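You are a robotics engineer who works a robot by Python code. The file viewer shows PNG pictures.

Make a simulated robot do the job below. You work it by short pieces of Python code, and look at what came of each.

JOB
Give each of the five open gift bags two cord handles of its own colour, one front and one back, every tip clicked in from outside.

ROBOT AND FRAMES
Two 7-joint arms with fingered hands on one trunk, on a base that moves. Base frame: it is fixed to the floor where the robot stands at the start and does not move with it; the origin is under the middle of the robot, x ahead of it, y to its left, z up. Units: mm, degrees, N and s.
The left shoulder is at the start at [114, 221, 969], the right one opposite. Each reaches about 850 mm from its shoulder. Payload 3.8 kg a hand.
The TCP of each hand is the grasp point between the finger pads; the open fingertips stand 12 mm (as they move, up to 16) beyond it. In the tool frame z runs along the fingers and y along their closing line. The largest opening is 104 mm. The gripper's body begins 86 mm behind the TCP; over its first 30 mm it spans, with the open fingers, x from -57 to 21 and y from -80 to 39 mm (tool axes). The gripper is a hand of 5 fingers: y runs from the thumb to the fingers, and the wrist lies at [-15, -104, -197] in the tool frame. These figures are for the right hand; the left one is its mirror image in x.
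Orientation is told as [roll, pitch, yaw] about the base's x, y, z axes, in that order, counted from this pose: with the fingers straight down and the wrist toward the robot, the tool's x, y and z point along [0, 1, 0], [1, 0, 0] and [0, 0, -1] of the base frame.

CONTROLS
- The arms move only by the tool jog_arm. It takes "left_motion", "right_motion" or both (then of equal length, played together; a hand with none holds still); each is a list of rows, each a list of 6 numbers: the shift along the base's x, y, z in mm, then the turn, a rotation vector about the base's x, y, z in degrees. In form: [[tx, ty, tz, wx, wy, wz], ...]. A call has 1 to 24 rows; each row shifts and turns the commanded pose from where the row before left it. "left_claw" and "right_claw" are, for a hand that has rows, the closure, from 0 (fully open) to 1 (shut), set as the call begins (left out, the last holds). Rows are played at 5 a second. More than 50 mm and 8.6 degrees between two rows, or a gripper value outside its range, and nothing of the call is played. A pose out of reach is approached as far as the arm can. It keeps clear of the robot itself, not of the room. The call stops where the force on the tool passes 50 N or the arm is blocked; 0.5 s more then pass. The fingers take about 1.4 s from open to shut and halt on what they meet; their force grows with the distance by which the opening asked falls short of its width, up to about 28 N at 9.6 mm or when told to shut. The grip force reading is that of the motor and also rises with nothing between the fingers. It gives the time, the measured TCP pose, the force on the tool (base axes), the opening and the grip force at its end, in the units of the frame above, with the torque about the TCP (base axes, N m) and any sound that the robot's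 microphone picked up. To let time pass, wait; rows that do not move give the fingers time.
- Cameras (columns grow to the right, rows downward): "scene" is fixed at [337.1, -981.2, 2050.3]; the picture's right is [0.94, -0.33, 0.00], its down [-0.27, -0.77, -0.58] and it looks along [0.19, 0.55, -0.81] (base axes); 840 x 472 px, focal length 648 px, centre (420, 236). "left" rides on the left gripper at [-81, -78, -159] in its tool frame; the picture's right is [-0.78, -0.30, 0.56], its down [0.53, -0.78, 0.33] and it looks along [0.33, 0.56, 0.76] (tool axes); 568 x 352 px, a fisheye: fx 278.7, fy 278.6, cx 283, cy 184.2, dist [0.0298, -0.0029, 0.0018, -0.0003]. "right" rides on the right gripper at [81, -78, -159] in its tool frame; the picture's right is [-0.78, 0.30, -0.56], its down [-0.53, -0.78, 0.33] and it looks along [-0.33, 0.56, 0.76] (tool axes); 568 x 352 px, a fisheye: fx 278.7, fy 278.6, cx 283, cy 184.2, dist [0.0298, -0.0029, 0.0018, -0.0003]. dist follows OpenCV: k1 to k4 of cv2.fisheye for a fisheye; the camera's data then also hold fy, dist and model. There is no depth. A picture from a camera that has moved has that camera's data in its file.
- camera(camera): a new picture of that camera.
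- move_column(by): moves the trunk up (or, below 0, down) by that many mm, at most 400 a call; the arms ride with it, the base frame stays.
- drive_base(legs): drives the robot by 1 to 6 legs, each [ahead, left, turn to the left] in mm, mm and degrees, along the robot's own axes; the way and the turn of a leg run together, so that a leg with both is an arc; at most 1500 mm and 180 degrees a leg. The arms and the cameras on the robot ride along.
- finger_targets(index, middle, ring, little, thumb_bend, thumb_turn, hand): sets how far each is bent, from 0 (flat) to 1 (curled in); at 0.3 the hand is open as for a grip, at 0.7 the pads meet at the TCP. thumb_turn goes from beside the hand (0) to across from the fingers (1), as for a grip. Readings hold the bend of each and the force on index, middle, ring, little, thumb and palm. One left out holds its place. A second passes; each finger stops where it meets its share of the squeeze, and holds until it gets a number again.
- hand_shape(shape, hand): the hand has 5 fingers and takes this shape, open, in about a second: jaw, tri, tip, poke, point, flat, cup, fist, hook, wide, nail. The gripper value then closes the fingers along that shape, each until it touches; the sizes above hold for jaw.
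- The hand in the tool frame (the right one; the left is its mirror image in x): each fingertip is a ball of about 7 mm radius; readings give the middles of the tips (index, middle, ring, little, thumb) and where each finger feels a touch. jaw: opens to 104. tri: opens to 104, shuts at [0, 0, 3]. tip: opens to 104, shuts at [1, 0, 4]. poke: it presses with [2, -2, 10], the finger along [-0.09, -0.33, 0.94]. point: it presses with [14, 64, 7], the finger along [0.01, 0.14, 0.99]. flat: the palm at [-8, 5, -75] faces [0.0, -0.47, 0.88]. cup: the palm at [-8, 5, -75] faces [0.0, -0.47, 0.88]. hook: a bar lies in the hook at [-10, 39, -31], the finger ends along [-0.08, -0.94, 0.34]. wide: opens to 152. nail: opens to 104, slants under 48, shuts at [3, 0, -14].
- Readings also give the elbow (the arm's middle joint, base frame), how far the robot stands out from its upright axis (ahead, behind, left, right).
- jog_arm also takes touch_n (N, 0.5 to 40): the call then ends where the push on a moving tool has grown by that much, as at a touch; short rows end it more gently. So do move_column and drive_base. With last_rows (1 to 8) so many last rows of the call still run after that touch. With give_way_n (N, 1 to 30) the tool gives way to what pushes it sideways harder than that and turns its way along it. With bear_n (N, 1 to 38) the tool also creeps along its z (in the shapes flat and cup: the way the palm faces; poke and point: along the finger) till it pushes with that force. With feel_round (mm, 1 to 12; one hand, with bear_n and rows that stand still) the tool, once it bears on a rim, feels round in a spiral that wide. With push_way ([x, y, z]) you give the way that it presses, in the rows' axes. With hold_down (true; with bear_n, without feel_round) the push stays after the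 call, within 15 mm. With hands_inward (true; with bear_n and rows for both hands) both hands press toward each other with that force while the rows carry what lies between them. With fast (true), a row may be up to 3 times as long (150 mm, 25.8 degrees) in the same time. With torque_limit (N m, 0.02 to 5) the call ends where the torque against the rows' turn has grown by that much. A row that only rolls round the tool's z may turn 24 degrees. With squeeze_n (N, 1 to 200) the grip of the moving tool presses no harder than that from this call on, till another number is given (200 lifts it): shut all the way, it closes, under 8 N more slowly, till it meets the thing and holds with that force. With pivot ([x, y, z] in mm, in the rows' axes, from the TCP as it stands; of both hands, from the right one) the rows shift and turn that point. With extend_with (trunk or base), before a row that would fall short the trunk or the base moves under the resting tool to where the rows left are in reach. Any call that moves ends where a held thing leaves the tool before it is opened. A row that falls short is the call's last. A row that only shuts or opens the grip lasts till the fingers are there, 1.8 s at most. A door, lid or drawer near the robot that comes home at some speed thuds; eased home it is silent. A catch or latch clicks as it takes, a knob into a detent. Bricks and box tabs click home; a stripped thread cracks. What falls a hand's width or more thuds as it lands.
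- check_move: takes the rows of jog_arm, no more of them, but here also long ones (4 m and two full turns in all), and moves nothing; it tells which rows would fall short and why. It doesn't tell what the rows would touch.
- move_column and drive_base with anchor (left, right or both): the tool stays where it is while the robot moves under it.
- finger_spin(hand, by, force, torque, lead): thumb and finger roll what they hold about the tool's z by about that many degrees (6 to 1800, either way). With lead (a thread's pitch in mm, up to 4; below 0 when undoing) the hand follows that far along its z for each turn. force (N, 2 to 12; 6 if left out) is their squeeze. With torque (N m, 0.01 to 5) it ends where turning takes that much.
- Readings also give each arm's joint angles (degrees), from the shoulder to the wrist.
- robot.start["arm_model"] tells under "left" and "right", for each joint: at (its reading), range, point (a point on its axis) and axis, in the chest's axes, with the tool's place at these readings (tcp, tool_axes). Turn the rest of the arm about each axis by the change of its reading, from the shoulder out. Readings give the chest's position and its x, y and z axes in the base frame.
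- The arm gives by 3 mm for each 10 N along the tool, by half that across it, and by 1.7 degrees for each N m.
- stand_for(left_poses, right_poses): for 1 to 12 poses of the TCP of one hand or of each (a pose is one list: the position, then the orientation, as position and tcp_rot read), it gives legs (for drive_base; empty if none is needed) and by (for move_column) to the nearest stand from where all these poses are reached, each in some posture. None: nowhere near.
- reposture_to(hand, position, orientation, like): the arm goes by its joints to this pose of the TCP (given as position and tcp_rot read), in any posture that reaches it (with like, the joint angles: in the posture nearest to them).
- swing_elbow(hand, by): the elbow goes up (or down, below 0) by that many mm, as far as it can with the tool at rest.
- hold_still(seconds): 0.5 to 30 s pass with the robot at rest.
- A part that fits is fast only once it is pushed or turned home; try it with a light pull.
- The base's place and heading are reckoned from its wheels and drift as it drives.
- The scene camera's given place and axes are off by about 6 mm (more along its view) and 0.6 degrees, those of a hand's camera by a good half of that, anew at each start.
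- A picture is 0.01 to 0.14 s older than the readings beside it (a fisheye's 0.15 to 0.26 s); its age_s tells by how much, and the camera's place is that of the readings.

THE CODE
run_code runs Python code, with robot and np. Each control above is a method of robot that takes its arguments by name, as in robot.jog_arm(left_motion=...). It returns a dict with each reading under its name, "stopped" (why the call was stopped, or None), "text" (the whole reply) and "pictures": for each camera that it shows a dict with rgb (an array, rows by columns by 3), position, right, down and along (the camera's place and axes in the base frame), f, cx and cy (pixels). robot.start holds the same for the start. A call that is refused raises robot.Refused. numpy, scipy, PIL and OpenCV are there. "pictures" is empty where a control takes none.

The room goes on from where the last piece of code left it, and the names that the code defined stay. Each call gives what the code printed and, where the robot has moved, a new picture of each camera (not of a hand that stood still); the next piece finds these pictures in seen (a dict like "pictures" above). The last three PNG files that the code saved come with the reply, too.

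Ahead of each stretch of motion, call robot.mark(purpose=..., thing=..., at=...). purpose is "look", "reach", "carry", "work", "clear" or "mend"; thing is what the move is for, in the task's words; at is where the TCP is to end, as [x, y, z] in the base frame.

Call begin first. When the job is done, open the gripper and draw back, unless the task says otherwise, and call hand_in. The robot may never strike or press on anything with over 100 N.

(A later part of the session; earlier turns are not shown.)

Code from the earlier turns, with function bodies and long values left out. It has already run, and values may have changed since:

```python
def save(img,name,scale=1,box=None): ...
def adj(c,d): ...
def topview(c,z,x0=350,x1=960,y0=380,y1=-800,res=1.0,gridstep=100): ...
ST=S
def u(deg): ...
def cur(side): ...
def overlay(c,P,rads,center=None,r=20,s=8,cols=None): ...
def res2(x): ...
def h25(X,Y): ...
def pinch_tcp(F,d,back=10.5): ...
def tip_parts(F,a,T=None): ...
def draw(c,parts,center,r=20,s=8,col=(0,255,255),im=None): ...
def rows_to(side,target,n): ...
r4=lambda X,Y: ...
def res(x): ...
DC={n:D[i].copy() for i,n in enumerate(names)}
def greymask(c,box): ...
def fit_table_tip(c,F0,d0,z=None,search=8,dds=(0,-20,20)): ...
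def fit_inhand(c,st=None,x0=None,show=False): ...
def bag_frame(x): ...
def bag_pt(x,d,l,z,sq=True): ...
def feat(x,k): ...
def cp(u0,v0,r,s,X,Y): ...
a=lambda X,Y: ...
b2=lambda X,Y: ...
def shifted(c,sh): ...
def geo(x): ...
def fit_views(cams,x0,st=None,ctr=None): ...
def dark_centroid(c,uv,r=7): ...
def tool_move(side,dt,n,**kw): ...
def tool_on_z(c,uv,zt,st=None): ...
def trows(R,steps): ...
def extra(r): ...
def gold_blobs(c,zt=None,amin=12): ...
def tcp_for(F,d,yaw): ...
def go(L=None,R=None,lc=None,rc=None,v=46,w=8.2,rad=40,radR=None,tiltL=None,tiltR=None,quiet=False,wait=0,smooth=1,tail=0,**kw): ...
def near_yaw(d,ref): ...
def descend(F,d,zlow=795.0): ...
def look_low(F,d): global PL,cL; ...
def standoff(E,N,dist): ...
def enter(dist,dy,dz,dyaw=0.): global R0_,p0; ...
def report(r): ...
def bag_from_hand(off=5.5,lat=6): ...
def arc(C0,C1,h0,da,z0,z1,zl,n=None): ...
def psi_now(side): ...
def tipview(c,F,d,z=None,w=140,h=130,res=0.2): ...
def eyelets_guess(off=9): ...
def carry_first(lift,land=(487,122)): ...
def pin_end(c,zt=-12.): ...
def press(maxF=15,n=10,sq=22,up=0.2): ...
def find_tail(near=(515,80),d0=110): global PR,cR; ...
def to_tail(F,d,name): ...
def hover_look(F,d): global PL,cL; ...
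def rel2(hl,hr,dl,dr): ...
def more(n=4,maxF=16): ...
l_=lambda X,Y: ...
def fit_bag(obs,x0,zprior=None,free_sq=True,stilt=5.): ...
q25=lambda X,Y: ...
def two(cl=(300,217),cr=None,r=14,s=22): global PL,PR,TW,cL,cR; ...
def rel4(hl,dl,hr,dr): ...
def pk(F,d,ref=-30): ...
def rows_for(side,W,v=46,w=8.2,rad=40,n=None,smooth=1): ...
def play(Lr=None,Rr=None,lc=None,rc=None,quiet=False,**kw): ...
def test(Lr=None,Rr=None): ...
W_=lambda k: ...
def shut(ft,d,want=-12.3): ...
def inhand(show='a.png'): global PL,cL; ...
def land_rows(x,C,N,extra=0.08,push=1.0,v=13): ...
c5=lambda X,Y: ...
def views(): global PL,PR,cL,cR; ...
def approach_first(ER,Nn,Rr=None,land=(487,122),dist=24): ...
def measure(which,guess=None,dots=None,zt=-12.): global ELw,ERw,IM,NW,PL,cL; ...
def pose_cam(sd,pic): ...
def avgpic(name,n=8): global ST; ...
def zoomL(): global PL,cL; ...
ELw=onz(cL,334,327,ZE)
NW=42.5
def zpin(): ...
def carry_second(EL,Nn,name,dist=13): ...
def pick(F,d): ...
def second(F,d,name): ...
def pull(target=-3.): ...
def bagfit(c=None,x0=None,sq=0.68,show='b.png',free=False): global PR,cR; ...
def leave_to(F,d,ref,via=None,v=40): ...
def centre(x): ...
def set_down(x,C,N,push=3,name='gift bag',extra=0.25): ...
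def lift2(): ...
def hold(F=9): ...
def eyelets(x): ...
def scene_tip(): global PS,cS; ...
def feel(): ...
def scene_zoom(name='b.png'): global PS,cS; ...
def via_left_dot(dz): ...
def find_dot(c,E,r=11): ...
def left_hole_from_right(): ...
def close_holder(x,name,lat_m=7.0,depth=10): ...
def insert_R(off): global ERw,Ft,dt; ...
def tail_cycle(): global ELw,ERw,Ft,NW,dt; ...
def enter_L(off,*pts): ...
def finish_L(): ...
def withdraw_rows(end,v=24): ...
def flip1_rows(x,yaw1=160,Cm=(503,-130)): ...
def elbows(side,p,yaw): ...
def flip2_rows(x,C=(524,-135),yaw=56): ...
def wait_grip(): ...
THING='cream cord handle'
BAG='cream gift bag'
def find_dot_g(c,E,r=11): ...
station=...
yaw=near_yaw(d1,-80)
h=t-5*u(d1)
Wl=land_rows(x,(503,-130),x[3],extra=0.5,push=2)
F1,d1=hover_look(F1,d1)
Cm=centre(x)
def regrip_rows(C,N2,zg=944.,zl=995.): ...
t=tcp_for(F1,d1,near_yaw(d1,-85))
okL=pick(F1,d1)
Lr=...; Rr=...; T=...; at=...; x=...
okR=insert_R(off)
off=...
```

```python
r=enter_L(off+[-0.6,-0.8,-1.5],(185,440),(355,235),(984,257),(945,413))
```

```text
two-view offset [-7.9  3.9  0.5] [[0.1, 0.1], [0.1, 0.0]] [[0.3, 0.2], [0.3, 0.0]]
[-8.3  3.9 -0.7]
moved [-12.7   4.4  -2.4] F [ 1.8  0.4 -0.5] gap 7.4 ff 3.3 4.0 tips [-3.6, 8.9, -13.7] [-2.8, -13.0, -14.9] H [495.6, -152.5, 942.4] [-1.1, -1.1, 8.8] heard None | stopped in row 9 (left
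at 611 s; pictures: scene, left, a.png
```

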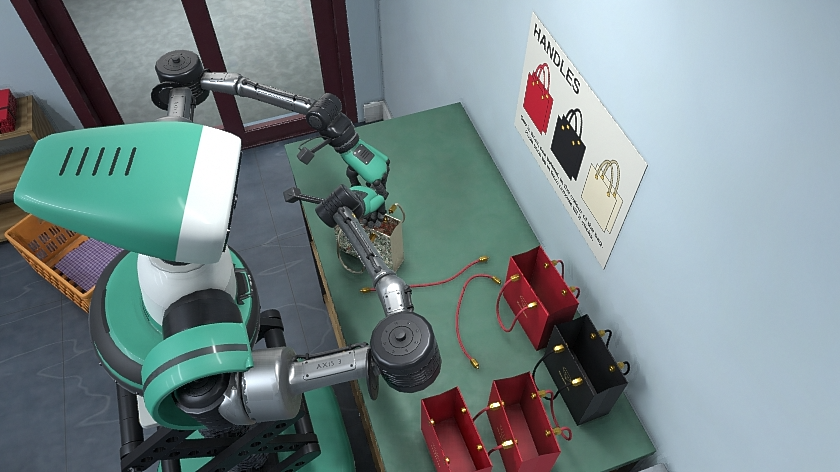

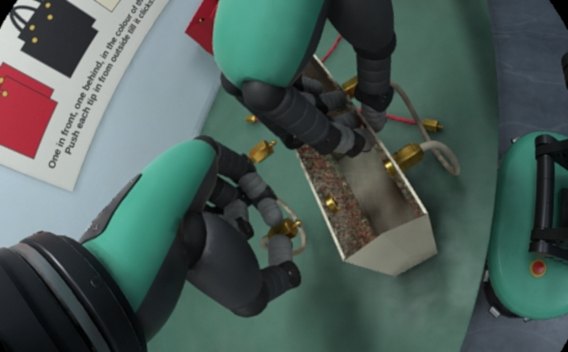

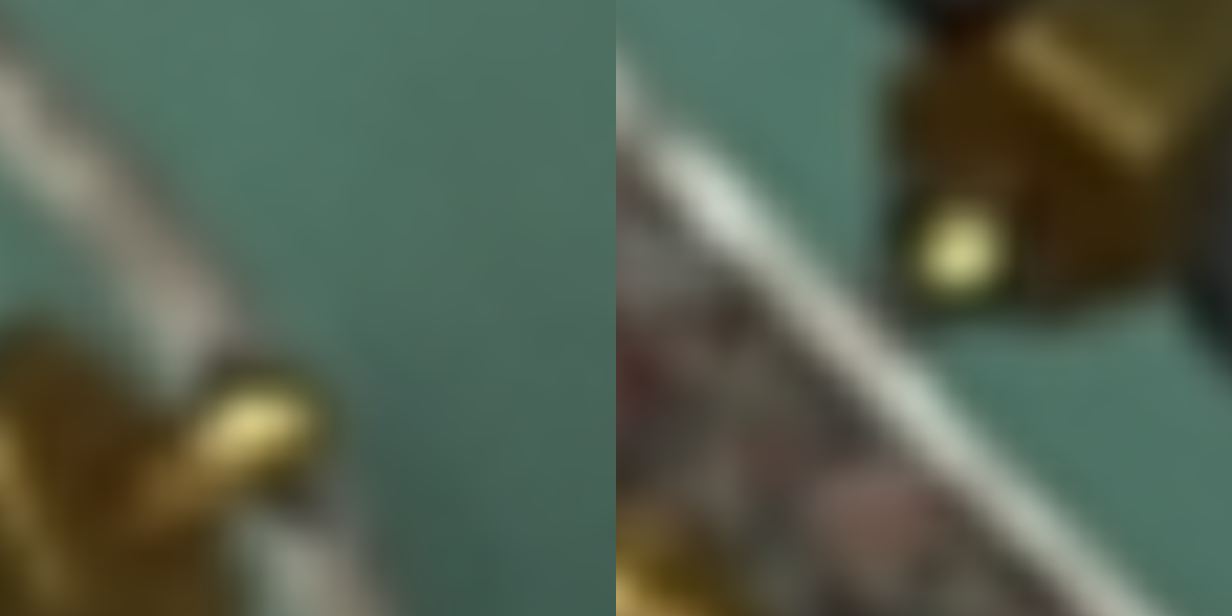

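```python
print(finish_L())
```

```text
moved [-23.    3.8  -3.6] F [10.1 -2.3 -0.3] gap 4.8 ff 16.6 21.8 tips [-4.0, 8.6, -13.8] [-2.4, -12.1, -15.6] H [493.3, -153.1, 942.7] [-6.1, -7.5, 10.4] heard snap | 
moved [-15.2   2.3  -2.9] F [-2.5  0.5  1.6] gap 4.7 ff 18.3 20.3 tips [-4.0, 8.6, -13.8] [-4.0, -11.8, -15.3] H [495.9, -152.0, 941.2] [0.7, 1.1, 9.1] heard None | 
True
at 615 s; pictures: scene
```

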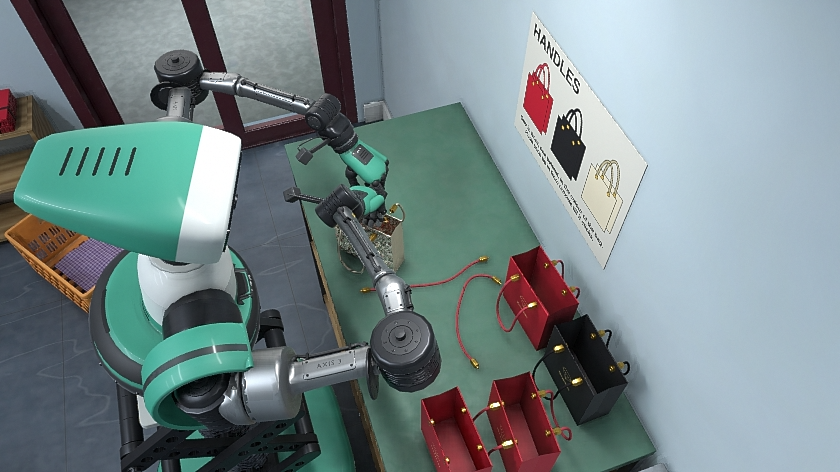

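```python
PS=avgpic('scene',10); cS=adj(PS,DC['scene'])
save(topview(cS,803),'a.png'); save(topview(cS,953),'b.png')
x=bagfit(show=None); print(centre(x),cur('right'),cur('left'))
for F0,d0 in (((471,-232),176),((765,-242),-30),((644,-481),-78),((770,-310),-60)):
    print(fit_table_tip(cS,F0,d0))
```

```text
bag: off 12.2 tilt -1.3 roll 0.9 lat 6.8 depth 13.1 n 0.2 score 1.32 mid-rim [ 499.9 -158.1  954.8] N 41.3
[ 525.97596488 -135.20645527    0.        ] [ 495.6  -152.56  941.89   53.5 ] [540.3 -75.2 925.6 -48.5]
(array([ 473.46880744, -229.10848547,  806.        ]), 172.28807077081717, 0.9522791213152426)
(array([ 767.7221732 , -240.44272988,  806.        ]), -3.395853002400234, 0.9491379549532548)
(array([ 644.07292747, -480.96726548,  806.        ]), -77.37498650385152, 0.9387688140613192)
(array([ 768.91432725, -309.44919669,  806.        ]), -62.62198064616091, 0.9390811341780368)
at 615 s; pictures: a.png, b.png
```

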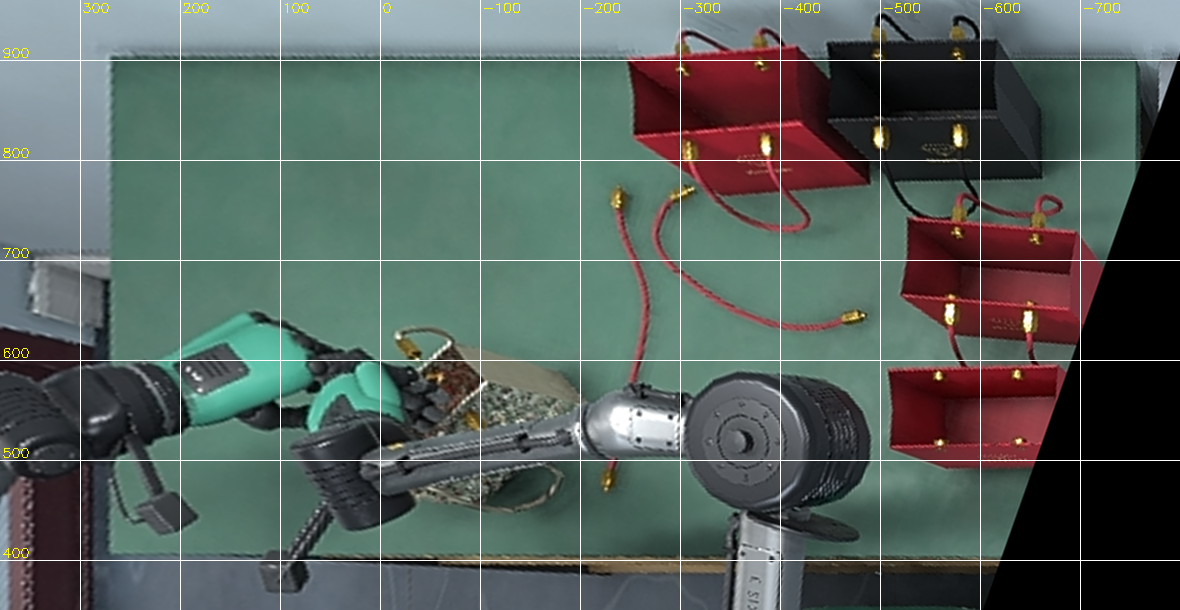

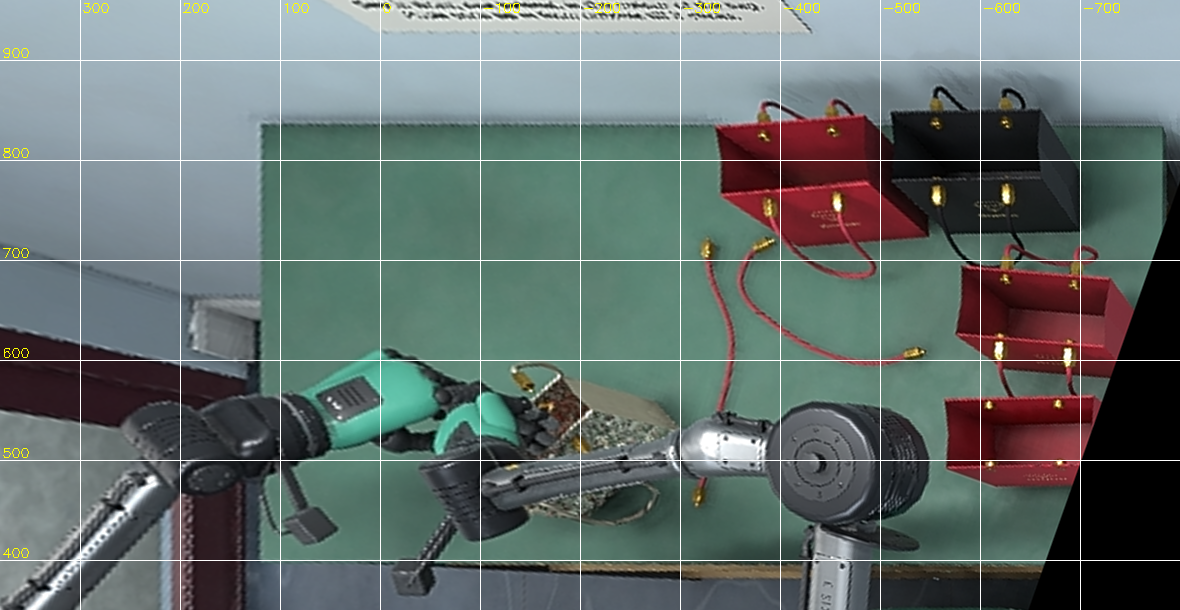

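```python
CB=np.array([812.,-145.,0.])
Lr=withdraw_rows([[545,45,995,-62],[505,40,1000,-80]],v=30)
cr=cur('right'); Wa=arc(centre(x),CB+14*u(3),cr,14-cr[3],cr[2],cr[2]+24,cr[2]+26)[:-1]
Rr=W_(7)+rows_for('right',Wa,rad=14,v=40)
print(len(Lr),len(Rr),np.round(Wa,0),test(Lr,Rr))
```

```text
11 17 [[ 496. -153.  968.   54.]
 [ 642. -146.  968.   34.]
 [ 792. -138.  968.   14.]] (17, 'every row is in reach')
at 615 s; pictures: scene
```

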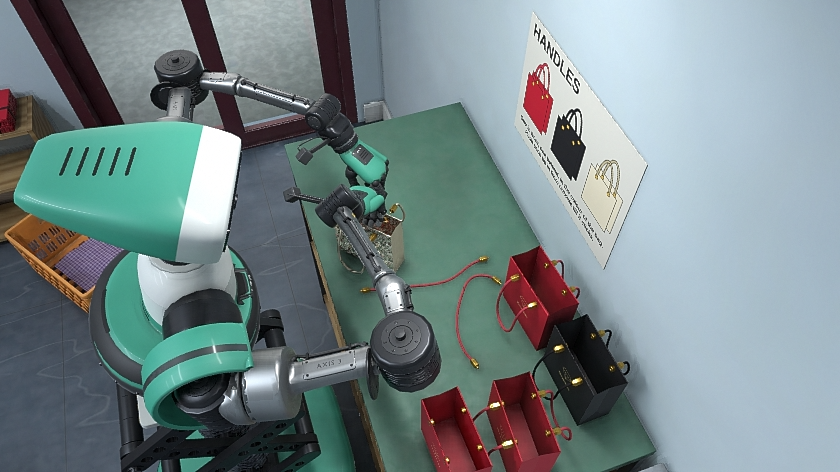

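```python
Rr=W_(8)+rows_for('right',Wa,rad=14,v=40)
robot.mark(purpose='carry',thing='cream gift bag',at=[float(a) for a in Wa[-1][:3]])
r=play(Lr,Rr,lc=0.78); x=bagfit()
```

```text
t 620.3 stopped: None | sound: []
  left [507.5, 40.0, 1001.6] [-0.2, -0.3, -79.8] F [0.7, 0.5, 0.1] gap 22.6 grip 0.1 ff [0.0, 0.0, 0.1, 0.0, 0.0, 0.0] q [78, 94, -58, 112, 128, -81, -61] elb [189, 222, 1140]
  right [794.8, -140.5, 962.7] [0.3, 0.6, 14.3] F [1.6, -1.2, -1.4] gap 0.0 grip 26.2 ff [14.0, 3.8, 3.4, 0.0, 21.1, 0.1] q [104, -19, -90, 26, 73, -62, 36] elb [446, -391, 1146]
bag: off 11.7 tilt 8.2 roll -3.1 lat 6.0 depth 8.4 n 1.5 score 1.35 mid-rim [ 794.3 -144.1  971.7] N 2.7
at 621 s; pictures: scene, right, left, b.png
```

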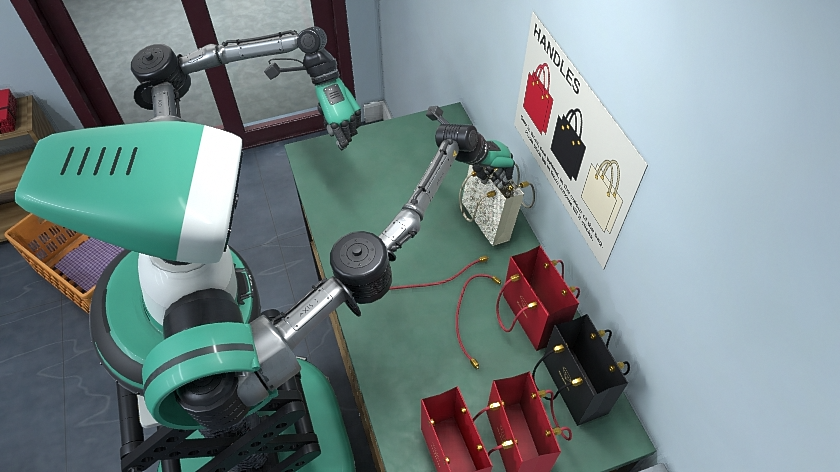

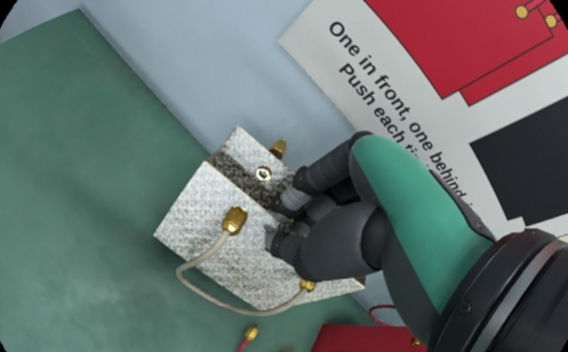

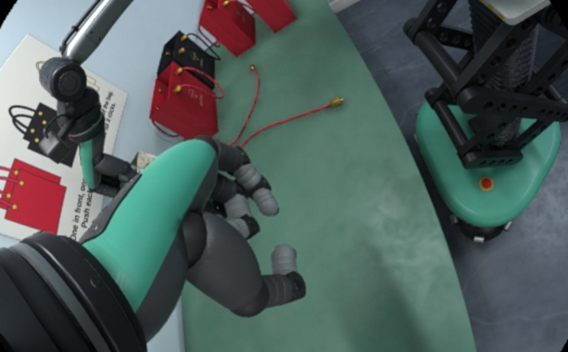

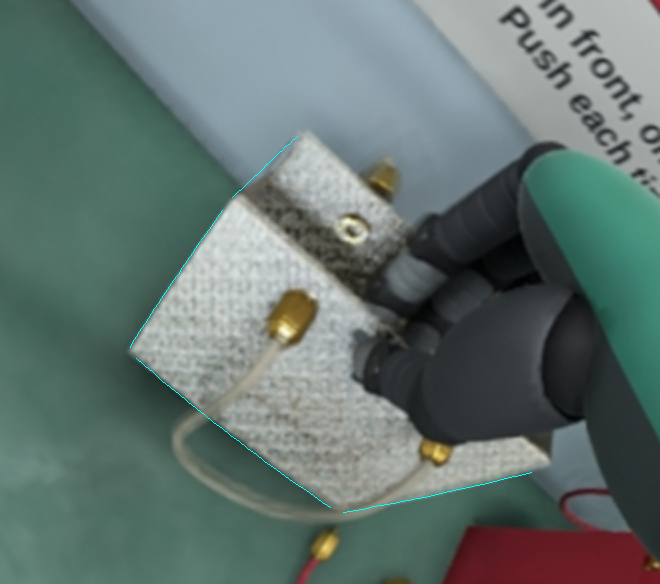

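```python
set_down(x,(812,-146),2,name=BAG,extra=0.45); x=bagfit(); 
PS=avgpic('scene',10); cS=adj(PS,DC['scene'])
im=topview(cS,953,x0=440,x1=740,y0=-500,y1=-780,res=0.4,gridstep=20); save(im,'a.png')
```

```text
grip in bag [ 1.5  6.  -8.4] wlb path [ 809.4 -128.7  962.8   13.7] [ 778.6 -141.2  941.6   13.7]
down [798.4, -137.3, 962.9] [0.5, 0.5, -1.4]
bag: off 8.4 tilt 7.2 roll -2.0 lat 5.8 depth 9.3 n 1.7 score 1.44 mid-rim [ 797.9 -143.1  972.3] N 5.4
at 622 s; pictures: scene, right, b.png, a.png
```

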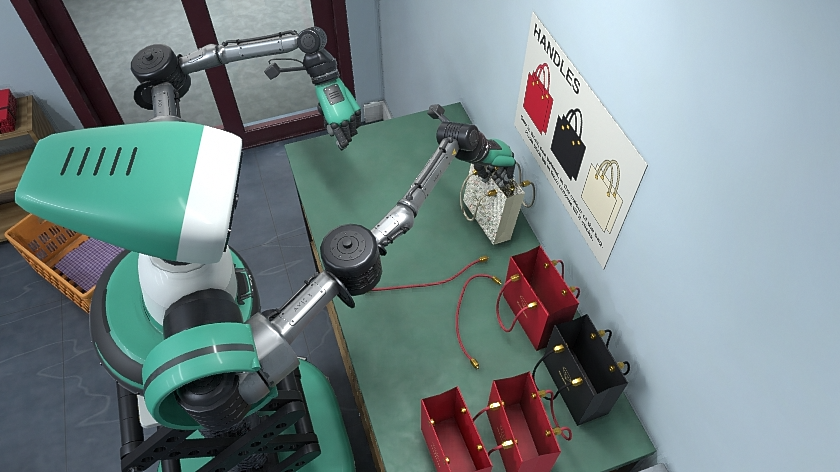

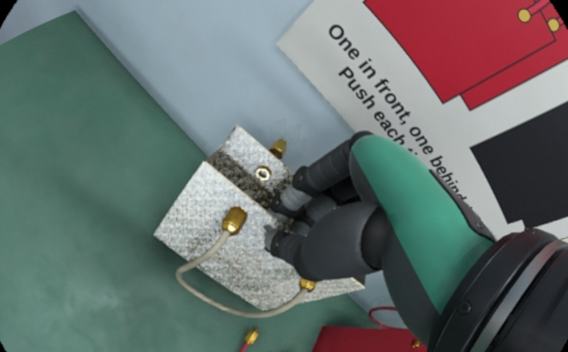

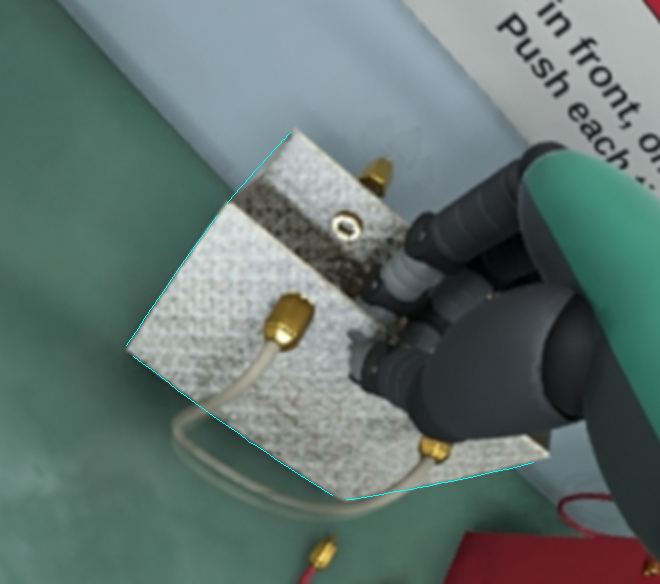

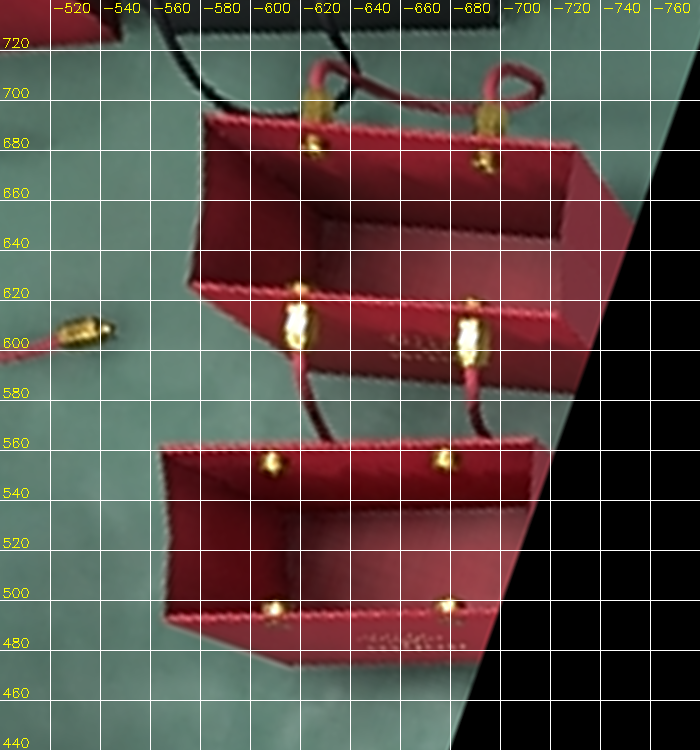

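```python
print(ST['stopped']); print(ST['text'][:900])
Wl=land_rows(x,(800,-146),5,extra=0.3,push=3); Rr=rows_for('right',Wl,v=11,rad=5); print(np.round(Wl,1),test(None,Rr))
```

```text
None
clock: 621.5
left_position: [507.6, 40.3, 1001.3]
left_tcp_rot: [-0.2, -0.3, -79.7]
left_wrist_force: [-0.1, -0.6, -0.3]
left_ft_torque: [-0.01, 0.0, -0.01]
left_finger_gap: 22.6
left_grasp_force: 0.1
left_shape: nail
left_bend: [0.72, 0.93, 0.95, 0.96, 0.5, 1.0]
left_finger forces: [0.0, 0.1, 0.0, 0.0, 0.1, 0.1]
left_fingertips: [[-2.6, 18.0, -13.5], [8.9, -4.4, -46.9], [25.5, -7.2, -55.8], [36.8, -8.1, -62.5], [-2.1, -19.1, -15.4]]
left_joint angles: [78.3, 94.4, -57.7, 112.0, 128.4, -81.4, -60.8]
left_elbow: [188.6, 222.1, 1140.0]
right_position: [798.4, -137.3, 962.9]
right_tcp_rot: [0.2, 0.3, 13.8]
right_wrist_force: [0.5, 0.5, -1.4]
right_ft_torque: [0.01, 0.02, 0.0]
right_finger_gap: 0.0
right_grasp_force: 25.8
right_shape: jaw
right_bend: [0.7, 0.71, 0.72, 0.71, 0.71, 1.0]
right_finger forces: [14.7, 3.9, 3.4, 0.1, 22.0, 0.0]
right_fingertips: [[8.5, 6.0, 4.7], [-11.7, 5.3, 3.1],
grip in bag [ 1.7  5.8 -9.3] wlb path [ 790.1 -134.6  962.7   13.4] [ 766.6 -143.1  940.7   13.4]
[[ 790.1 -134.6  962.7   13.4]
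 [ 790.1 -134.6  953.3   13.4]
 [ 784.  -136.7  951.1   13.4]
 [ 778.1 -138.9  948.8   13.4]
 [ 772.3 -141.   946.3   13.4]
 [ 766.6 -143.1  940.7   13.4]] (6, 'every row is in reach')
at 622 s; pictures: scene
```

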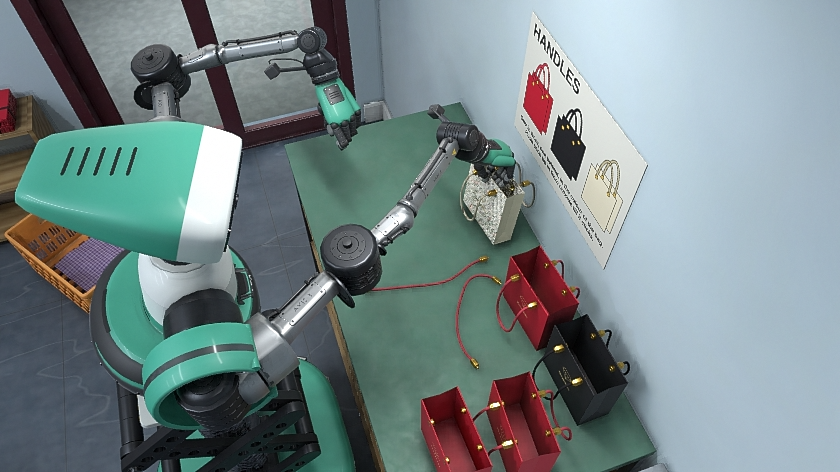

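```python
print(ST['text'][900:])
```

```text
[-26.7, 2.8, -2.8], [-41.7, 4.3, -12.2], [-0.3, -5.4, 3.2]]
right_touch: [[8.4, 3.5, 3.7], [-11.7, 0.4, 2.2], [-25.5, -2.5, -3.6], -, [-1.1, -1.6, 3.0]]
right_joint angles: [103.3, -23.5, -89.8, 17.7, 74.1, -60.8, 31.9]
right_elbow: [434.4, -368.9, 1140.8]
right hand out of reach, approached as far as the arm can: row 2 (row 2: joint 2 at its end (1 is at the shoulder); short by 10.0 mm and 0.0 degrees)
right joints allow a turn about the tool's z of: [0.0, -20.0]
trunk travel left (down, up): [-206.0, 250.0]
robot x, y, heading: [121.9, -291.0, 0.1]
stands out: [725.0, 392.0, 576.0, 341.0]
chest position: [141.0, -293.2, 1131.4]
chest axes: [[0.9864, -0.0001, -0.1646], [0.0001, 1.0, 0.0], [0.1646, 0.0, 0.9864]]
at 622 s; pictures: none, as the robot has not moved
```

```python
set_down(x,(801,-146),5,name=BAG,extra=0.4); x=bagfit()
xE=np.array([494.5,-641,953,1.2,0,0,1.]); t=xE[:3]+5*u(91)
cr=cur('right')
Rr=W_(3)+rows_for('right',[[cr[0],cr[1],1005,cr[3]],[640,-330,1012,12],[t[0],t[1],1005,12],[t[0],t[1],943,12]],rad=[25,120,25],v=46)
print(test(None,Rr))
```

```text
grip in bag [ 1.7  5.8 -9.3] wlb path [ 792.9 -133.9  962.7   13.4] [ 767.6 -143.1  940.7   13.4]
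down [767.7, -139.1, 943.2] [-0.6, 0.9, 5.4]
bag: off 8.5 tilt -0.8 roll 0.4 lat 6.6 depth 10.3 n 1.6 score 1.50 mid-rim [ 765.8 -146.6  952.5] N 4.8
(19, 'every row is in reach')
at 624 s; pictures: scene, right, b.png
```

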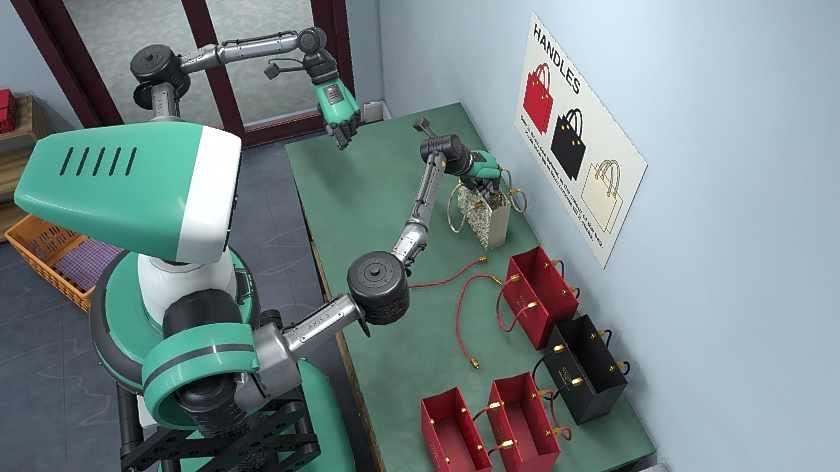

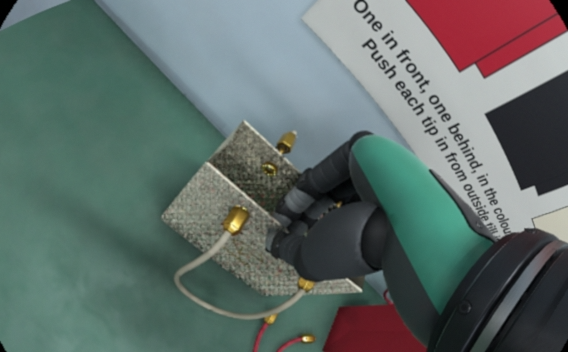

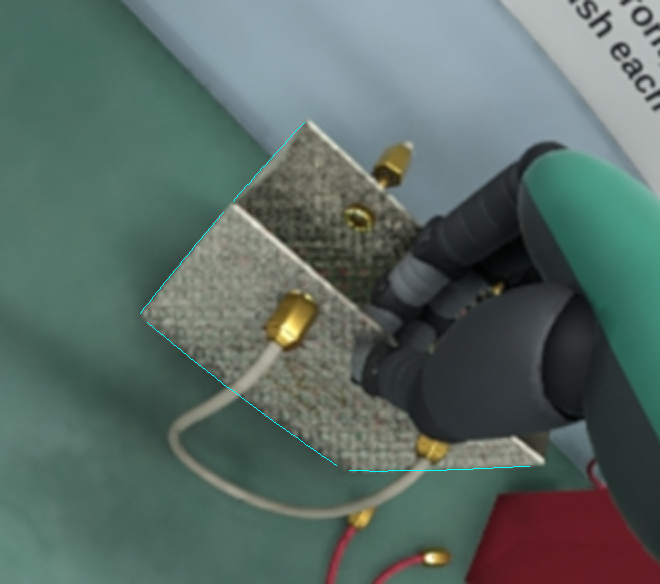

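```python
BAG='last red gift bag'; THING='red cord handle'
F,d,q=fit_table_tip(cS,(473.5,-229),172); yw=near_yaw(d,-90); tl=tcp_for(F,d,yw); h=tl-5*u(d); print(F,d,h,yw)
Lr=rows_for('left',[[h[0]+8,h[1]+70,900,yw+4],[h[0],h[1],826,yw]],rad=60,v=42); Lr=W_(20-len(Lr))+Lr
T=test(Lr,Rr); print(T)
if 'every row' in T[1]:
    robot.mark(purpose='reach',thing=BAG,at=[float(t[0]),float(t[1]),943.])
    r=play(Lr,Rr,rc=0.66); x=bagfit(sq=1,free=True); F,d=hover_look(F,d)
```

```text
[ 494.79959775 -233.87513777  806.        ] 175.11912350382272 [ 512.23367451 -236.56827118    0.        ] -94.88087649617728
(20, 'every row is in reach')
t 630.1 stopped: None | sound: []
  left [511.3, -239.8, 825.4] [0.3, 0.4, -95.0] F [-0.7, 0.4, -0.5] gap 22.6 grip 0.0 ff [0.0, 0.0, 0.1, 0.0, 0.1, 0.0] q [69, 52, -74, 118, 91, -60, -38] elb [357, 139, 1029]
  right [495.8, -639.3, 942.0] [0.1, -0.1, 12.2] F [-0.6, 0.8, 0.1] gap 35.7 grip 0.1 ff [0.0, 0.0, 0.1, 0.0, 0.0, 0.0] q [108, 114, -94, 140, 81, -59, 16] elb [90, -794, 1109]
bag: off 11.4 tilt -0.3 roll 0.7 lat 3.4 depth 12.0 n 7.0 score 1.60 mid-rim [ 488.2 -641.6  953.2] N 0.8
hover [ 471.8 -230.9  806. ] 172.3 0.99
at 630 s; pictures: scene, right, left, b.png, a.png
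```

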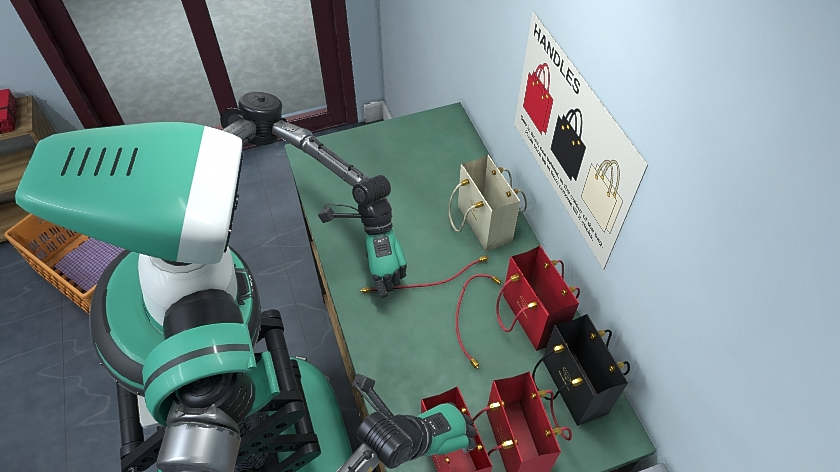

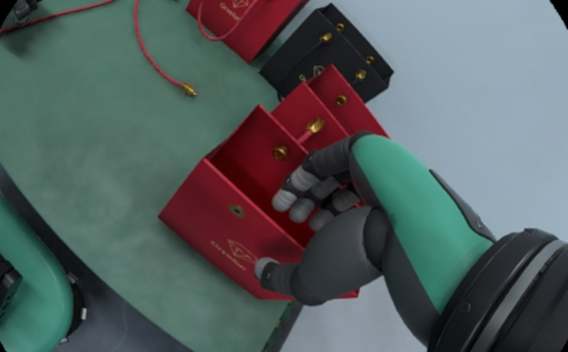

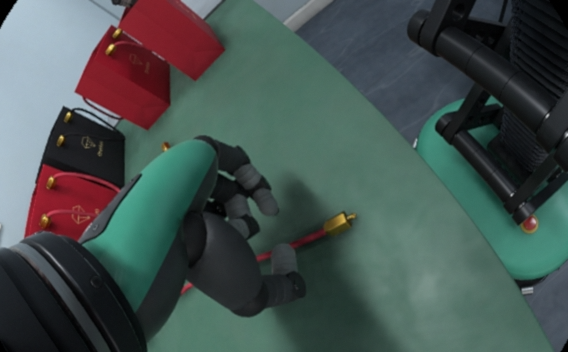

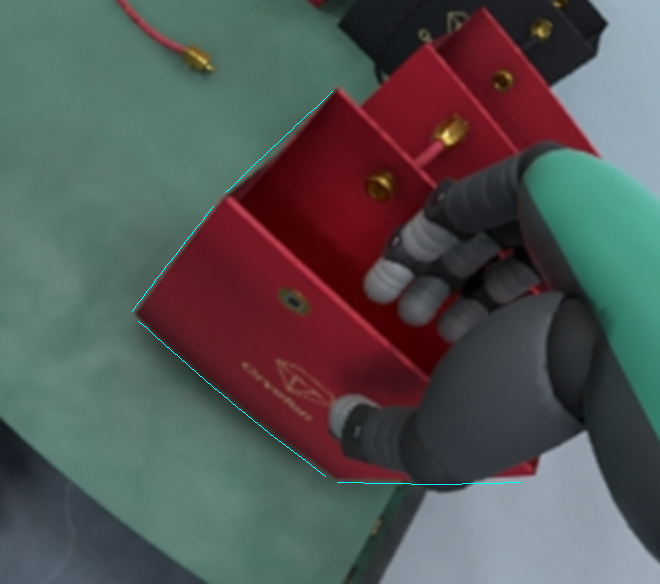

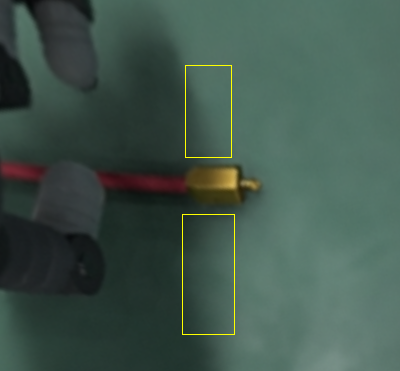

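```python
close_holder(x,BAG,depth=11); print(wait_grip(),ST['right_finger forces'])
tl=tcp_for(F,d,near_yaw(d,-95)); robot.mark(purpose='reach',thing=THING,at=[float(tl[0]),float(tl[1]),792.5])
ok=pick(F,d); print(ok)
```

```text
holder [-3.6  3.4  1.1] [492.6, -634.8, 942.9]
True [16.3, 6.8, 1.2, 0.1, 21.5, 0.0]
t 635.5 stopped: None | sound: []
  left [484.4, -231.7, 793.0] [-0.2, 0.0, -97.5] F [-1.2, 0.5, 3.6] gap 22.7 grip 0.0 ff [3.1, 0.1, 0.0, 0.0, 0.7, 0.0] q [64, 55, -76, 120, 90, -58, -42] elb [344, 150, 1021]
[-0.13, -0.09, 1.93]
tip [ 473.3 -231.   807.9] 171.7 q 0.96 face in tool [-11.4   0.9 -13.4] dyaw -0.7
shut: gap 9.6 ff 6.2 3.9 [[-4.9, 8.9, -10.5], None, None, None, [-2.9, -8.1, -12.9]]
True
at 637 s; pictures: scene, right, left, a.png
```

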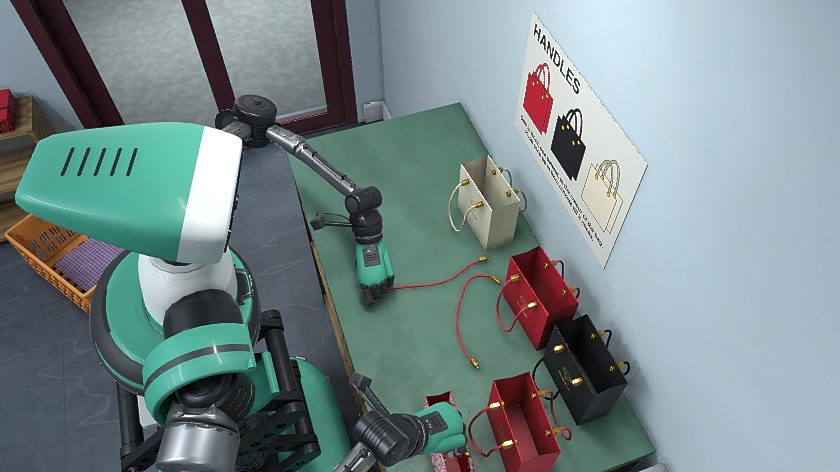

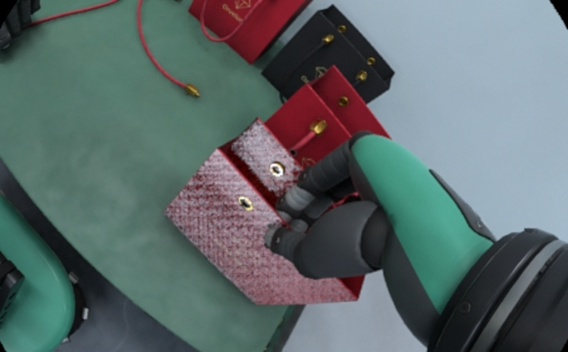

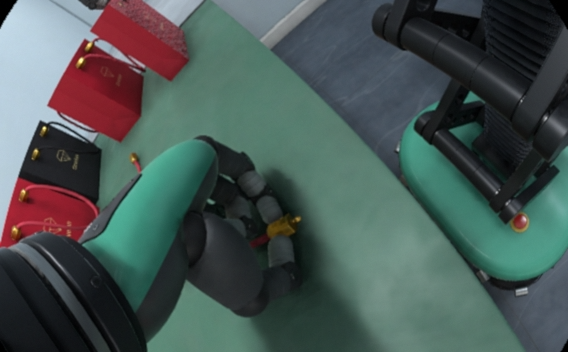

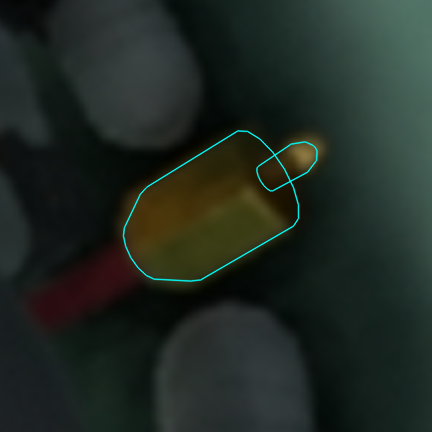

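```python
robot.mark(purpose='carry',thing=THING,at=[487.,122.,1050.])
x=bagfit(show=None)
Wl=[[490,-232,840,-97],[545,-222,930,-92],[620,-180,1080,-80],[600,-70,1118,-64],[497,130,1115,-38],[487,122,1050,-35]]
cr=cur('right'); Wa=arc(centre(x),np.array([524,-135,0.])+14*u(42),cr,54-cr[3],cr[2],cr[2]+26,cr[2]+26)[:-1]
Lr=rows_for('left',Wl,v=36,rad=[30,50,50,60,25],smooth=2); Rr=W_(12)+rows_for('right',Wa,rad=14,v=40)
T=test(Lr,Rr); print(len(Lr),len(Rr),T)
if 'every row' in T[1] and lift2():
    Lr=rows_for('left',Wl,v=36,rad=[30,50,50,60,25],smooth=2)
    r=play(Lr,Rr); x=bagfit()
```

```text
bag: off 17.1 tilt 1.0 roll 0.9 lat 5.3 depth 11.5 n 1.4 score 1.62 mid-rim [ 488.5 -640.9  954. ] N -4.9
23 27 (27, 'right hand would fall short: row 13, 14, 15, 16, 17, 18, 19, 20, 21 (row 13: joint 4 at its end (1 is at the shoulder); short by 28.0 mm and 2.0 degrees; the last pose is in reach with the trunk moved by -50.0 mm; with extend_with the robot looks for a place from which the rows are in reach)')
at 637 s; pictures: scene
```

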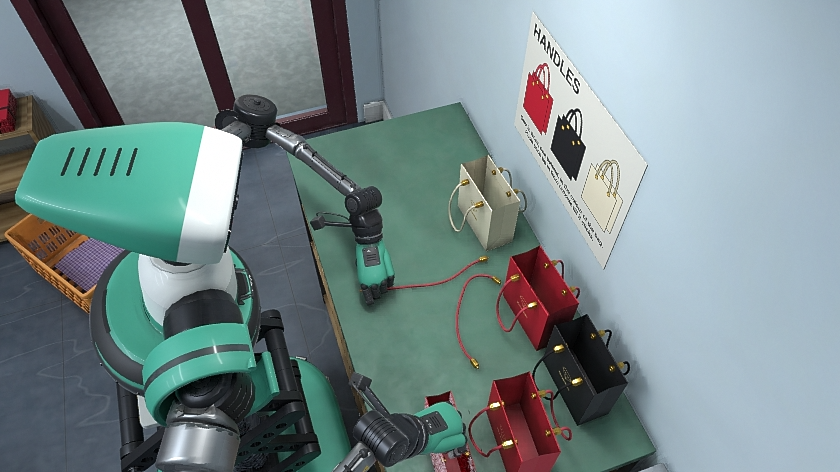

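```python
cr=cur('right'); end=Wa[-1]; print(cr,end)
def tr(W):
    Rr=rows_for('right',W,rad=[14]+[50]*(len(W)-2),v=40); T=test(None,Rr); return T[0],T[1][:150]
for zl in (970,1000,1040,1080):
  for (x1,y1,a1),(x2,y2,a2) in (((500,-580,22),(545,-460,42)),((510,-570,24),(565,-460,42)),((500,-575,30),(560,-450,50))):
    W=[[cr[0],cr[1],zl,cr[3]],[x1,y1,zl,a1],[x2,y2,zl,a2],[end[0]+30,end[1]-120,(zl+970)/2,54],end]
    print(zl,x1,y1,a1,x2,tr(W))
```

```text
[ 490.18 -635.6   942.62   12.17] [np.float64(504.28263648296274), np.float64(-141.41266337774573), np.float64(968.62), np.float64(54.0)]
970 500 -580 22 545 (15, 'right hand would fall short: row 13, 14, 15 (row 13: the arm would meet the other arm; short by 28.0 mm and 0.0 degrees; the last pose is in reach wit')
970 510 -570 24 565 (15, 'right hand would fall short: row 13, 14, 15 (row 13: the arm would meet the other arm; short by 27.0 mm and 0.0 degrees; the last pose is in reach wit')
970 500 -575 30 560 (16, 'right hand would fall short: row 14, 15, 16 (row 14: the arm would meet the other arm; short by 28.0 mm and 0.0 degrees; the last pose is in reach wit')
1000 500 -580 22 545 (16, 'right hand would fall short: row 14, 15, 16 (row 14: the arm would meet the other arm; short by 24.0 mm and 0.0 degrees; the last pose is in reach wit')
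1000 510 -570 24 565 (16, 'right hand would fall short: row 14, 15, 16 (row 14: the arm would meet the other arm; short by 23.0 mm and 0.0 degrees; the last pose is in reach wit')
1000 500 -575 30 560 (16, 'right hand would fall short: row 14, 15, 16 (row 14: the arm would meet the other arm; short by 23.0 mm and 0.0 degrees; the last pose is in reach wit')
1040 500 -580 22 545 (17, 'right hand would fall short: row 15, 16, 17 (row 15: the arm would meet the other arm; short by 20.0 mm and 0.0 degrees; the last pose is in reach wit')
1040 510 -570 24 565 (17, 'right hand would fall short: row 15, 16, 17 (row 15: the arm would meet the other arm; short by 20.0 mm and 0.0 degrees; the last pose is in reach wit')
1040 500 -575 30 560 (18, 'right hand would fall short: row 16, 17, 18 (row 16: the arm would meet the other arm; short by 21.0 mm and 0.0 degrees; the last pose is in reach wit')
1080 500 -580 22 545 (18, 'right hand would fall short: row 16, 17, 18 (row 16: the arm would meet the other arm; short by 17.0 mm and 0.0 degrees; the last pose is in reach wit')
1080 510 -570 24 565 (18, 'right hand would fall short: row 16, 17, 18 (row 16: the arm would meet the other arm; short by 17.0 mm and 0.0 degrees; the last pose is in reach wit')
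1080 500 -575 30 560 (19, 'right hand would fall short: row 17, 18, 19 (row 17: the arm would meet the other arm; short by 18.0 mm and 0.0 degrees; the last pose is in reach wit')
at 637 s; pictures: scene
```

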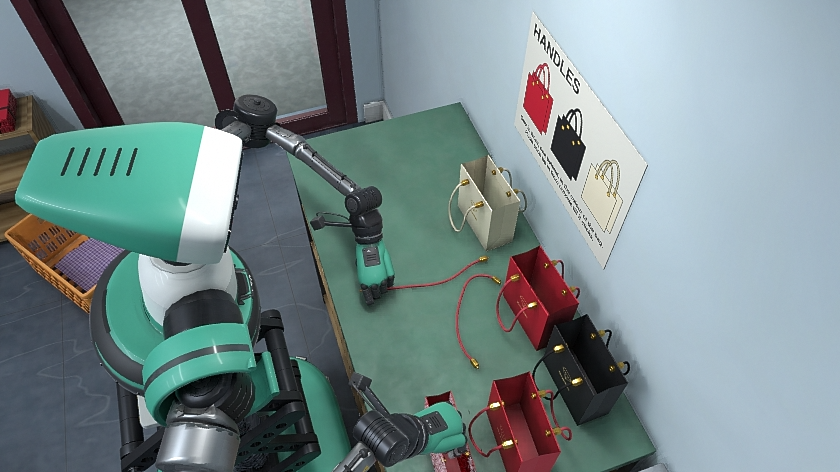

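```python
zl=971; W=[[cr[0],cr[1],zl,cr[3]],[500,-580,zl,22],[547,-460,zl,42],[530,-261,zl,52],[502,-146,969,54]]
Rr=W_(11)+rows_for('right',W,rad=[14,50,60,60],v=42)
T=test(Lr,Rr); print(len(Lr),len(Rr),T)
robot.mark(purpose='carry',thing=THING,at=[487.,122.,1050.])
if 'every row' in T[1] and lift2():
    Lr=rows_for('left',Wl,v=36,rad=[30,50,50,60,25],smooth=2)
    r=play(Lr,Rr); x=bagfit()
```

```text
23 25 (25, 'every row is in reach')
lift 7.3 3.7 3.8 None
t 644.1 stopped: None | sound: []
  left [487.0, 121.7, 1049.9] [0.2, 0.1, -34.8] F [0.8, -0.2, -0.7] gap 6.8 grip 4.9 ff [4.6, 0.1, 0.0, 0.0, 4.3, 0.0] q [91, 113, -62, 118, 119, -73, -27] elb [99, 207, 1150]
  right [502.7, -145.5, 969.2] [0.1, -0.1, 54.1] F [-0.5, -0.1, 0.4] gap 0.0 grip 26.4 ff [16.2, 6.7, 2.7, 0.0, 25.6, 0.0] q [110, 16, -91, 114, 72, -62, 51] elb [467, -567, 1176]
bag: off 14.1 tilt 4.1 roll 1.5 lat 5.9 depth 12.6 n 0.4 score 2.04 mid-rim [ 506.3 -150.5  981.4] N 39.9
at 644 s; pictures: scene, right, left, b.png
```

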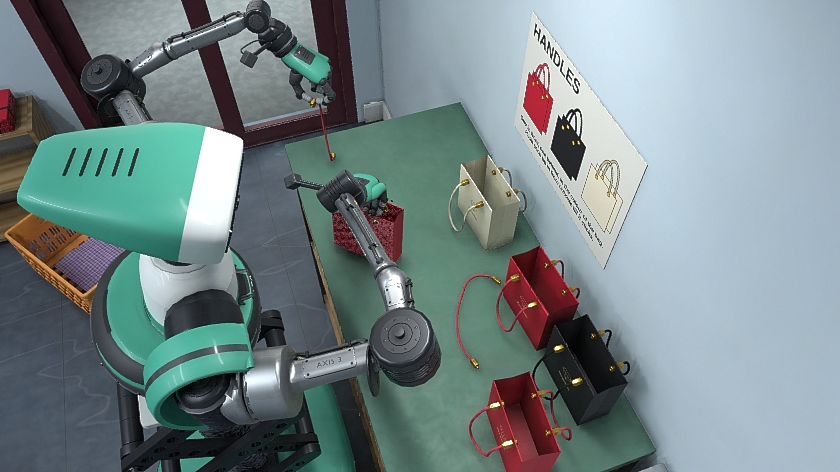

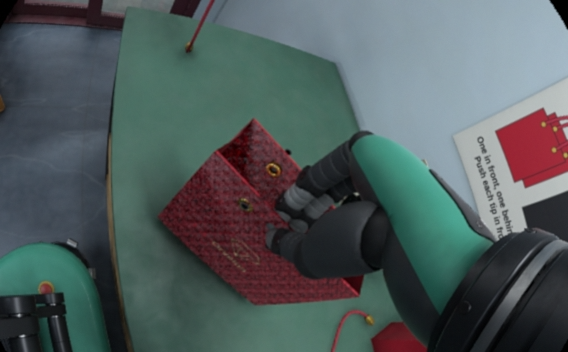

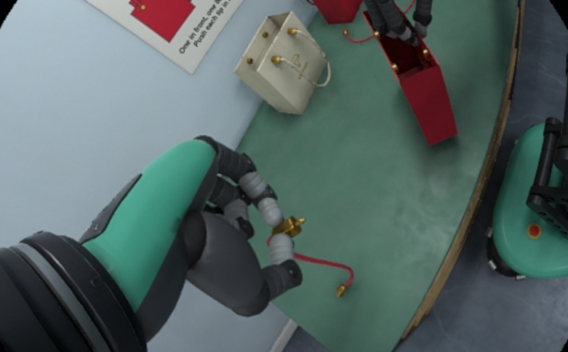

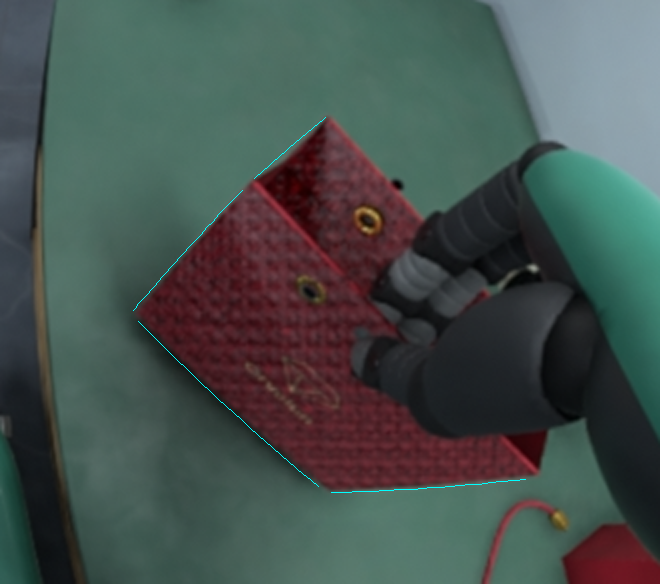

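```python
off=station(x,N=41)
```

```text
grip in bag [  0.4   5.9 -12.6] wrb path [ 509.6 -147.2  957.1   55.1] [ 494.2 -153.   937.4   55.1]
down [496.5, -152.7, 941.0] [0.6, -0.9, 7.2]
hold [495.2, -152.0, 941.6] [-0.4, 0.3, 8.2]
bag: off 7.0 tilt -0.7 roll 0.2 lat 7.5 depth 13.1 n 0.5 score 1.82 mid-rim [ 502.5 -159.4  953.6] N 48.0
[ 572.5 -129.   935.2] [520.5 -82.1 935.2]
t 649.4 stopped: None | sound: []
  left [601.2, -103.2, 924.1] [0.2, -0.3, -42.2] F [0.5, 1.0, -0.2] gap 6.8 grip 5.4 ff [4.6, 0.0, 0.0, 0.0, 4.4, 0.0] q [83, 74, -73, 122, 83, -56, 6] elb [289, 201, 1102]
[[-1.5, 3.8, -8.8], None, None, None, [-2.9, -6.5, -10.6]]
dots q 0.25 0.42 spacing 70.5 N 48.6 [ 575.  -126.7  935.2] [522.2 -80.  935.2]
pin end [-20.7  -1.2  -9.4] hole [-35.3  -3.4 -12.2] offset [-14.6  -2.2  -2.8]
tip in tool [-14.   -1.4  -9.8   5.3  -5.9] 13.9 pin end [-20.5  -0.8  -9.1] touch z -9.399999999999999
at 649 s; pictures: scene, right, left, a.png
```

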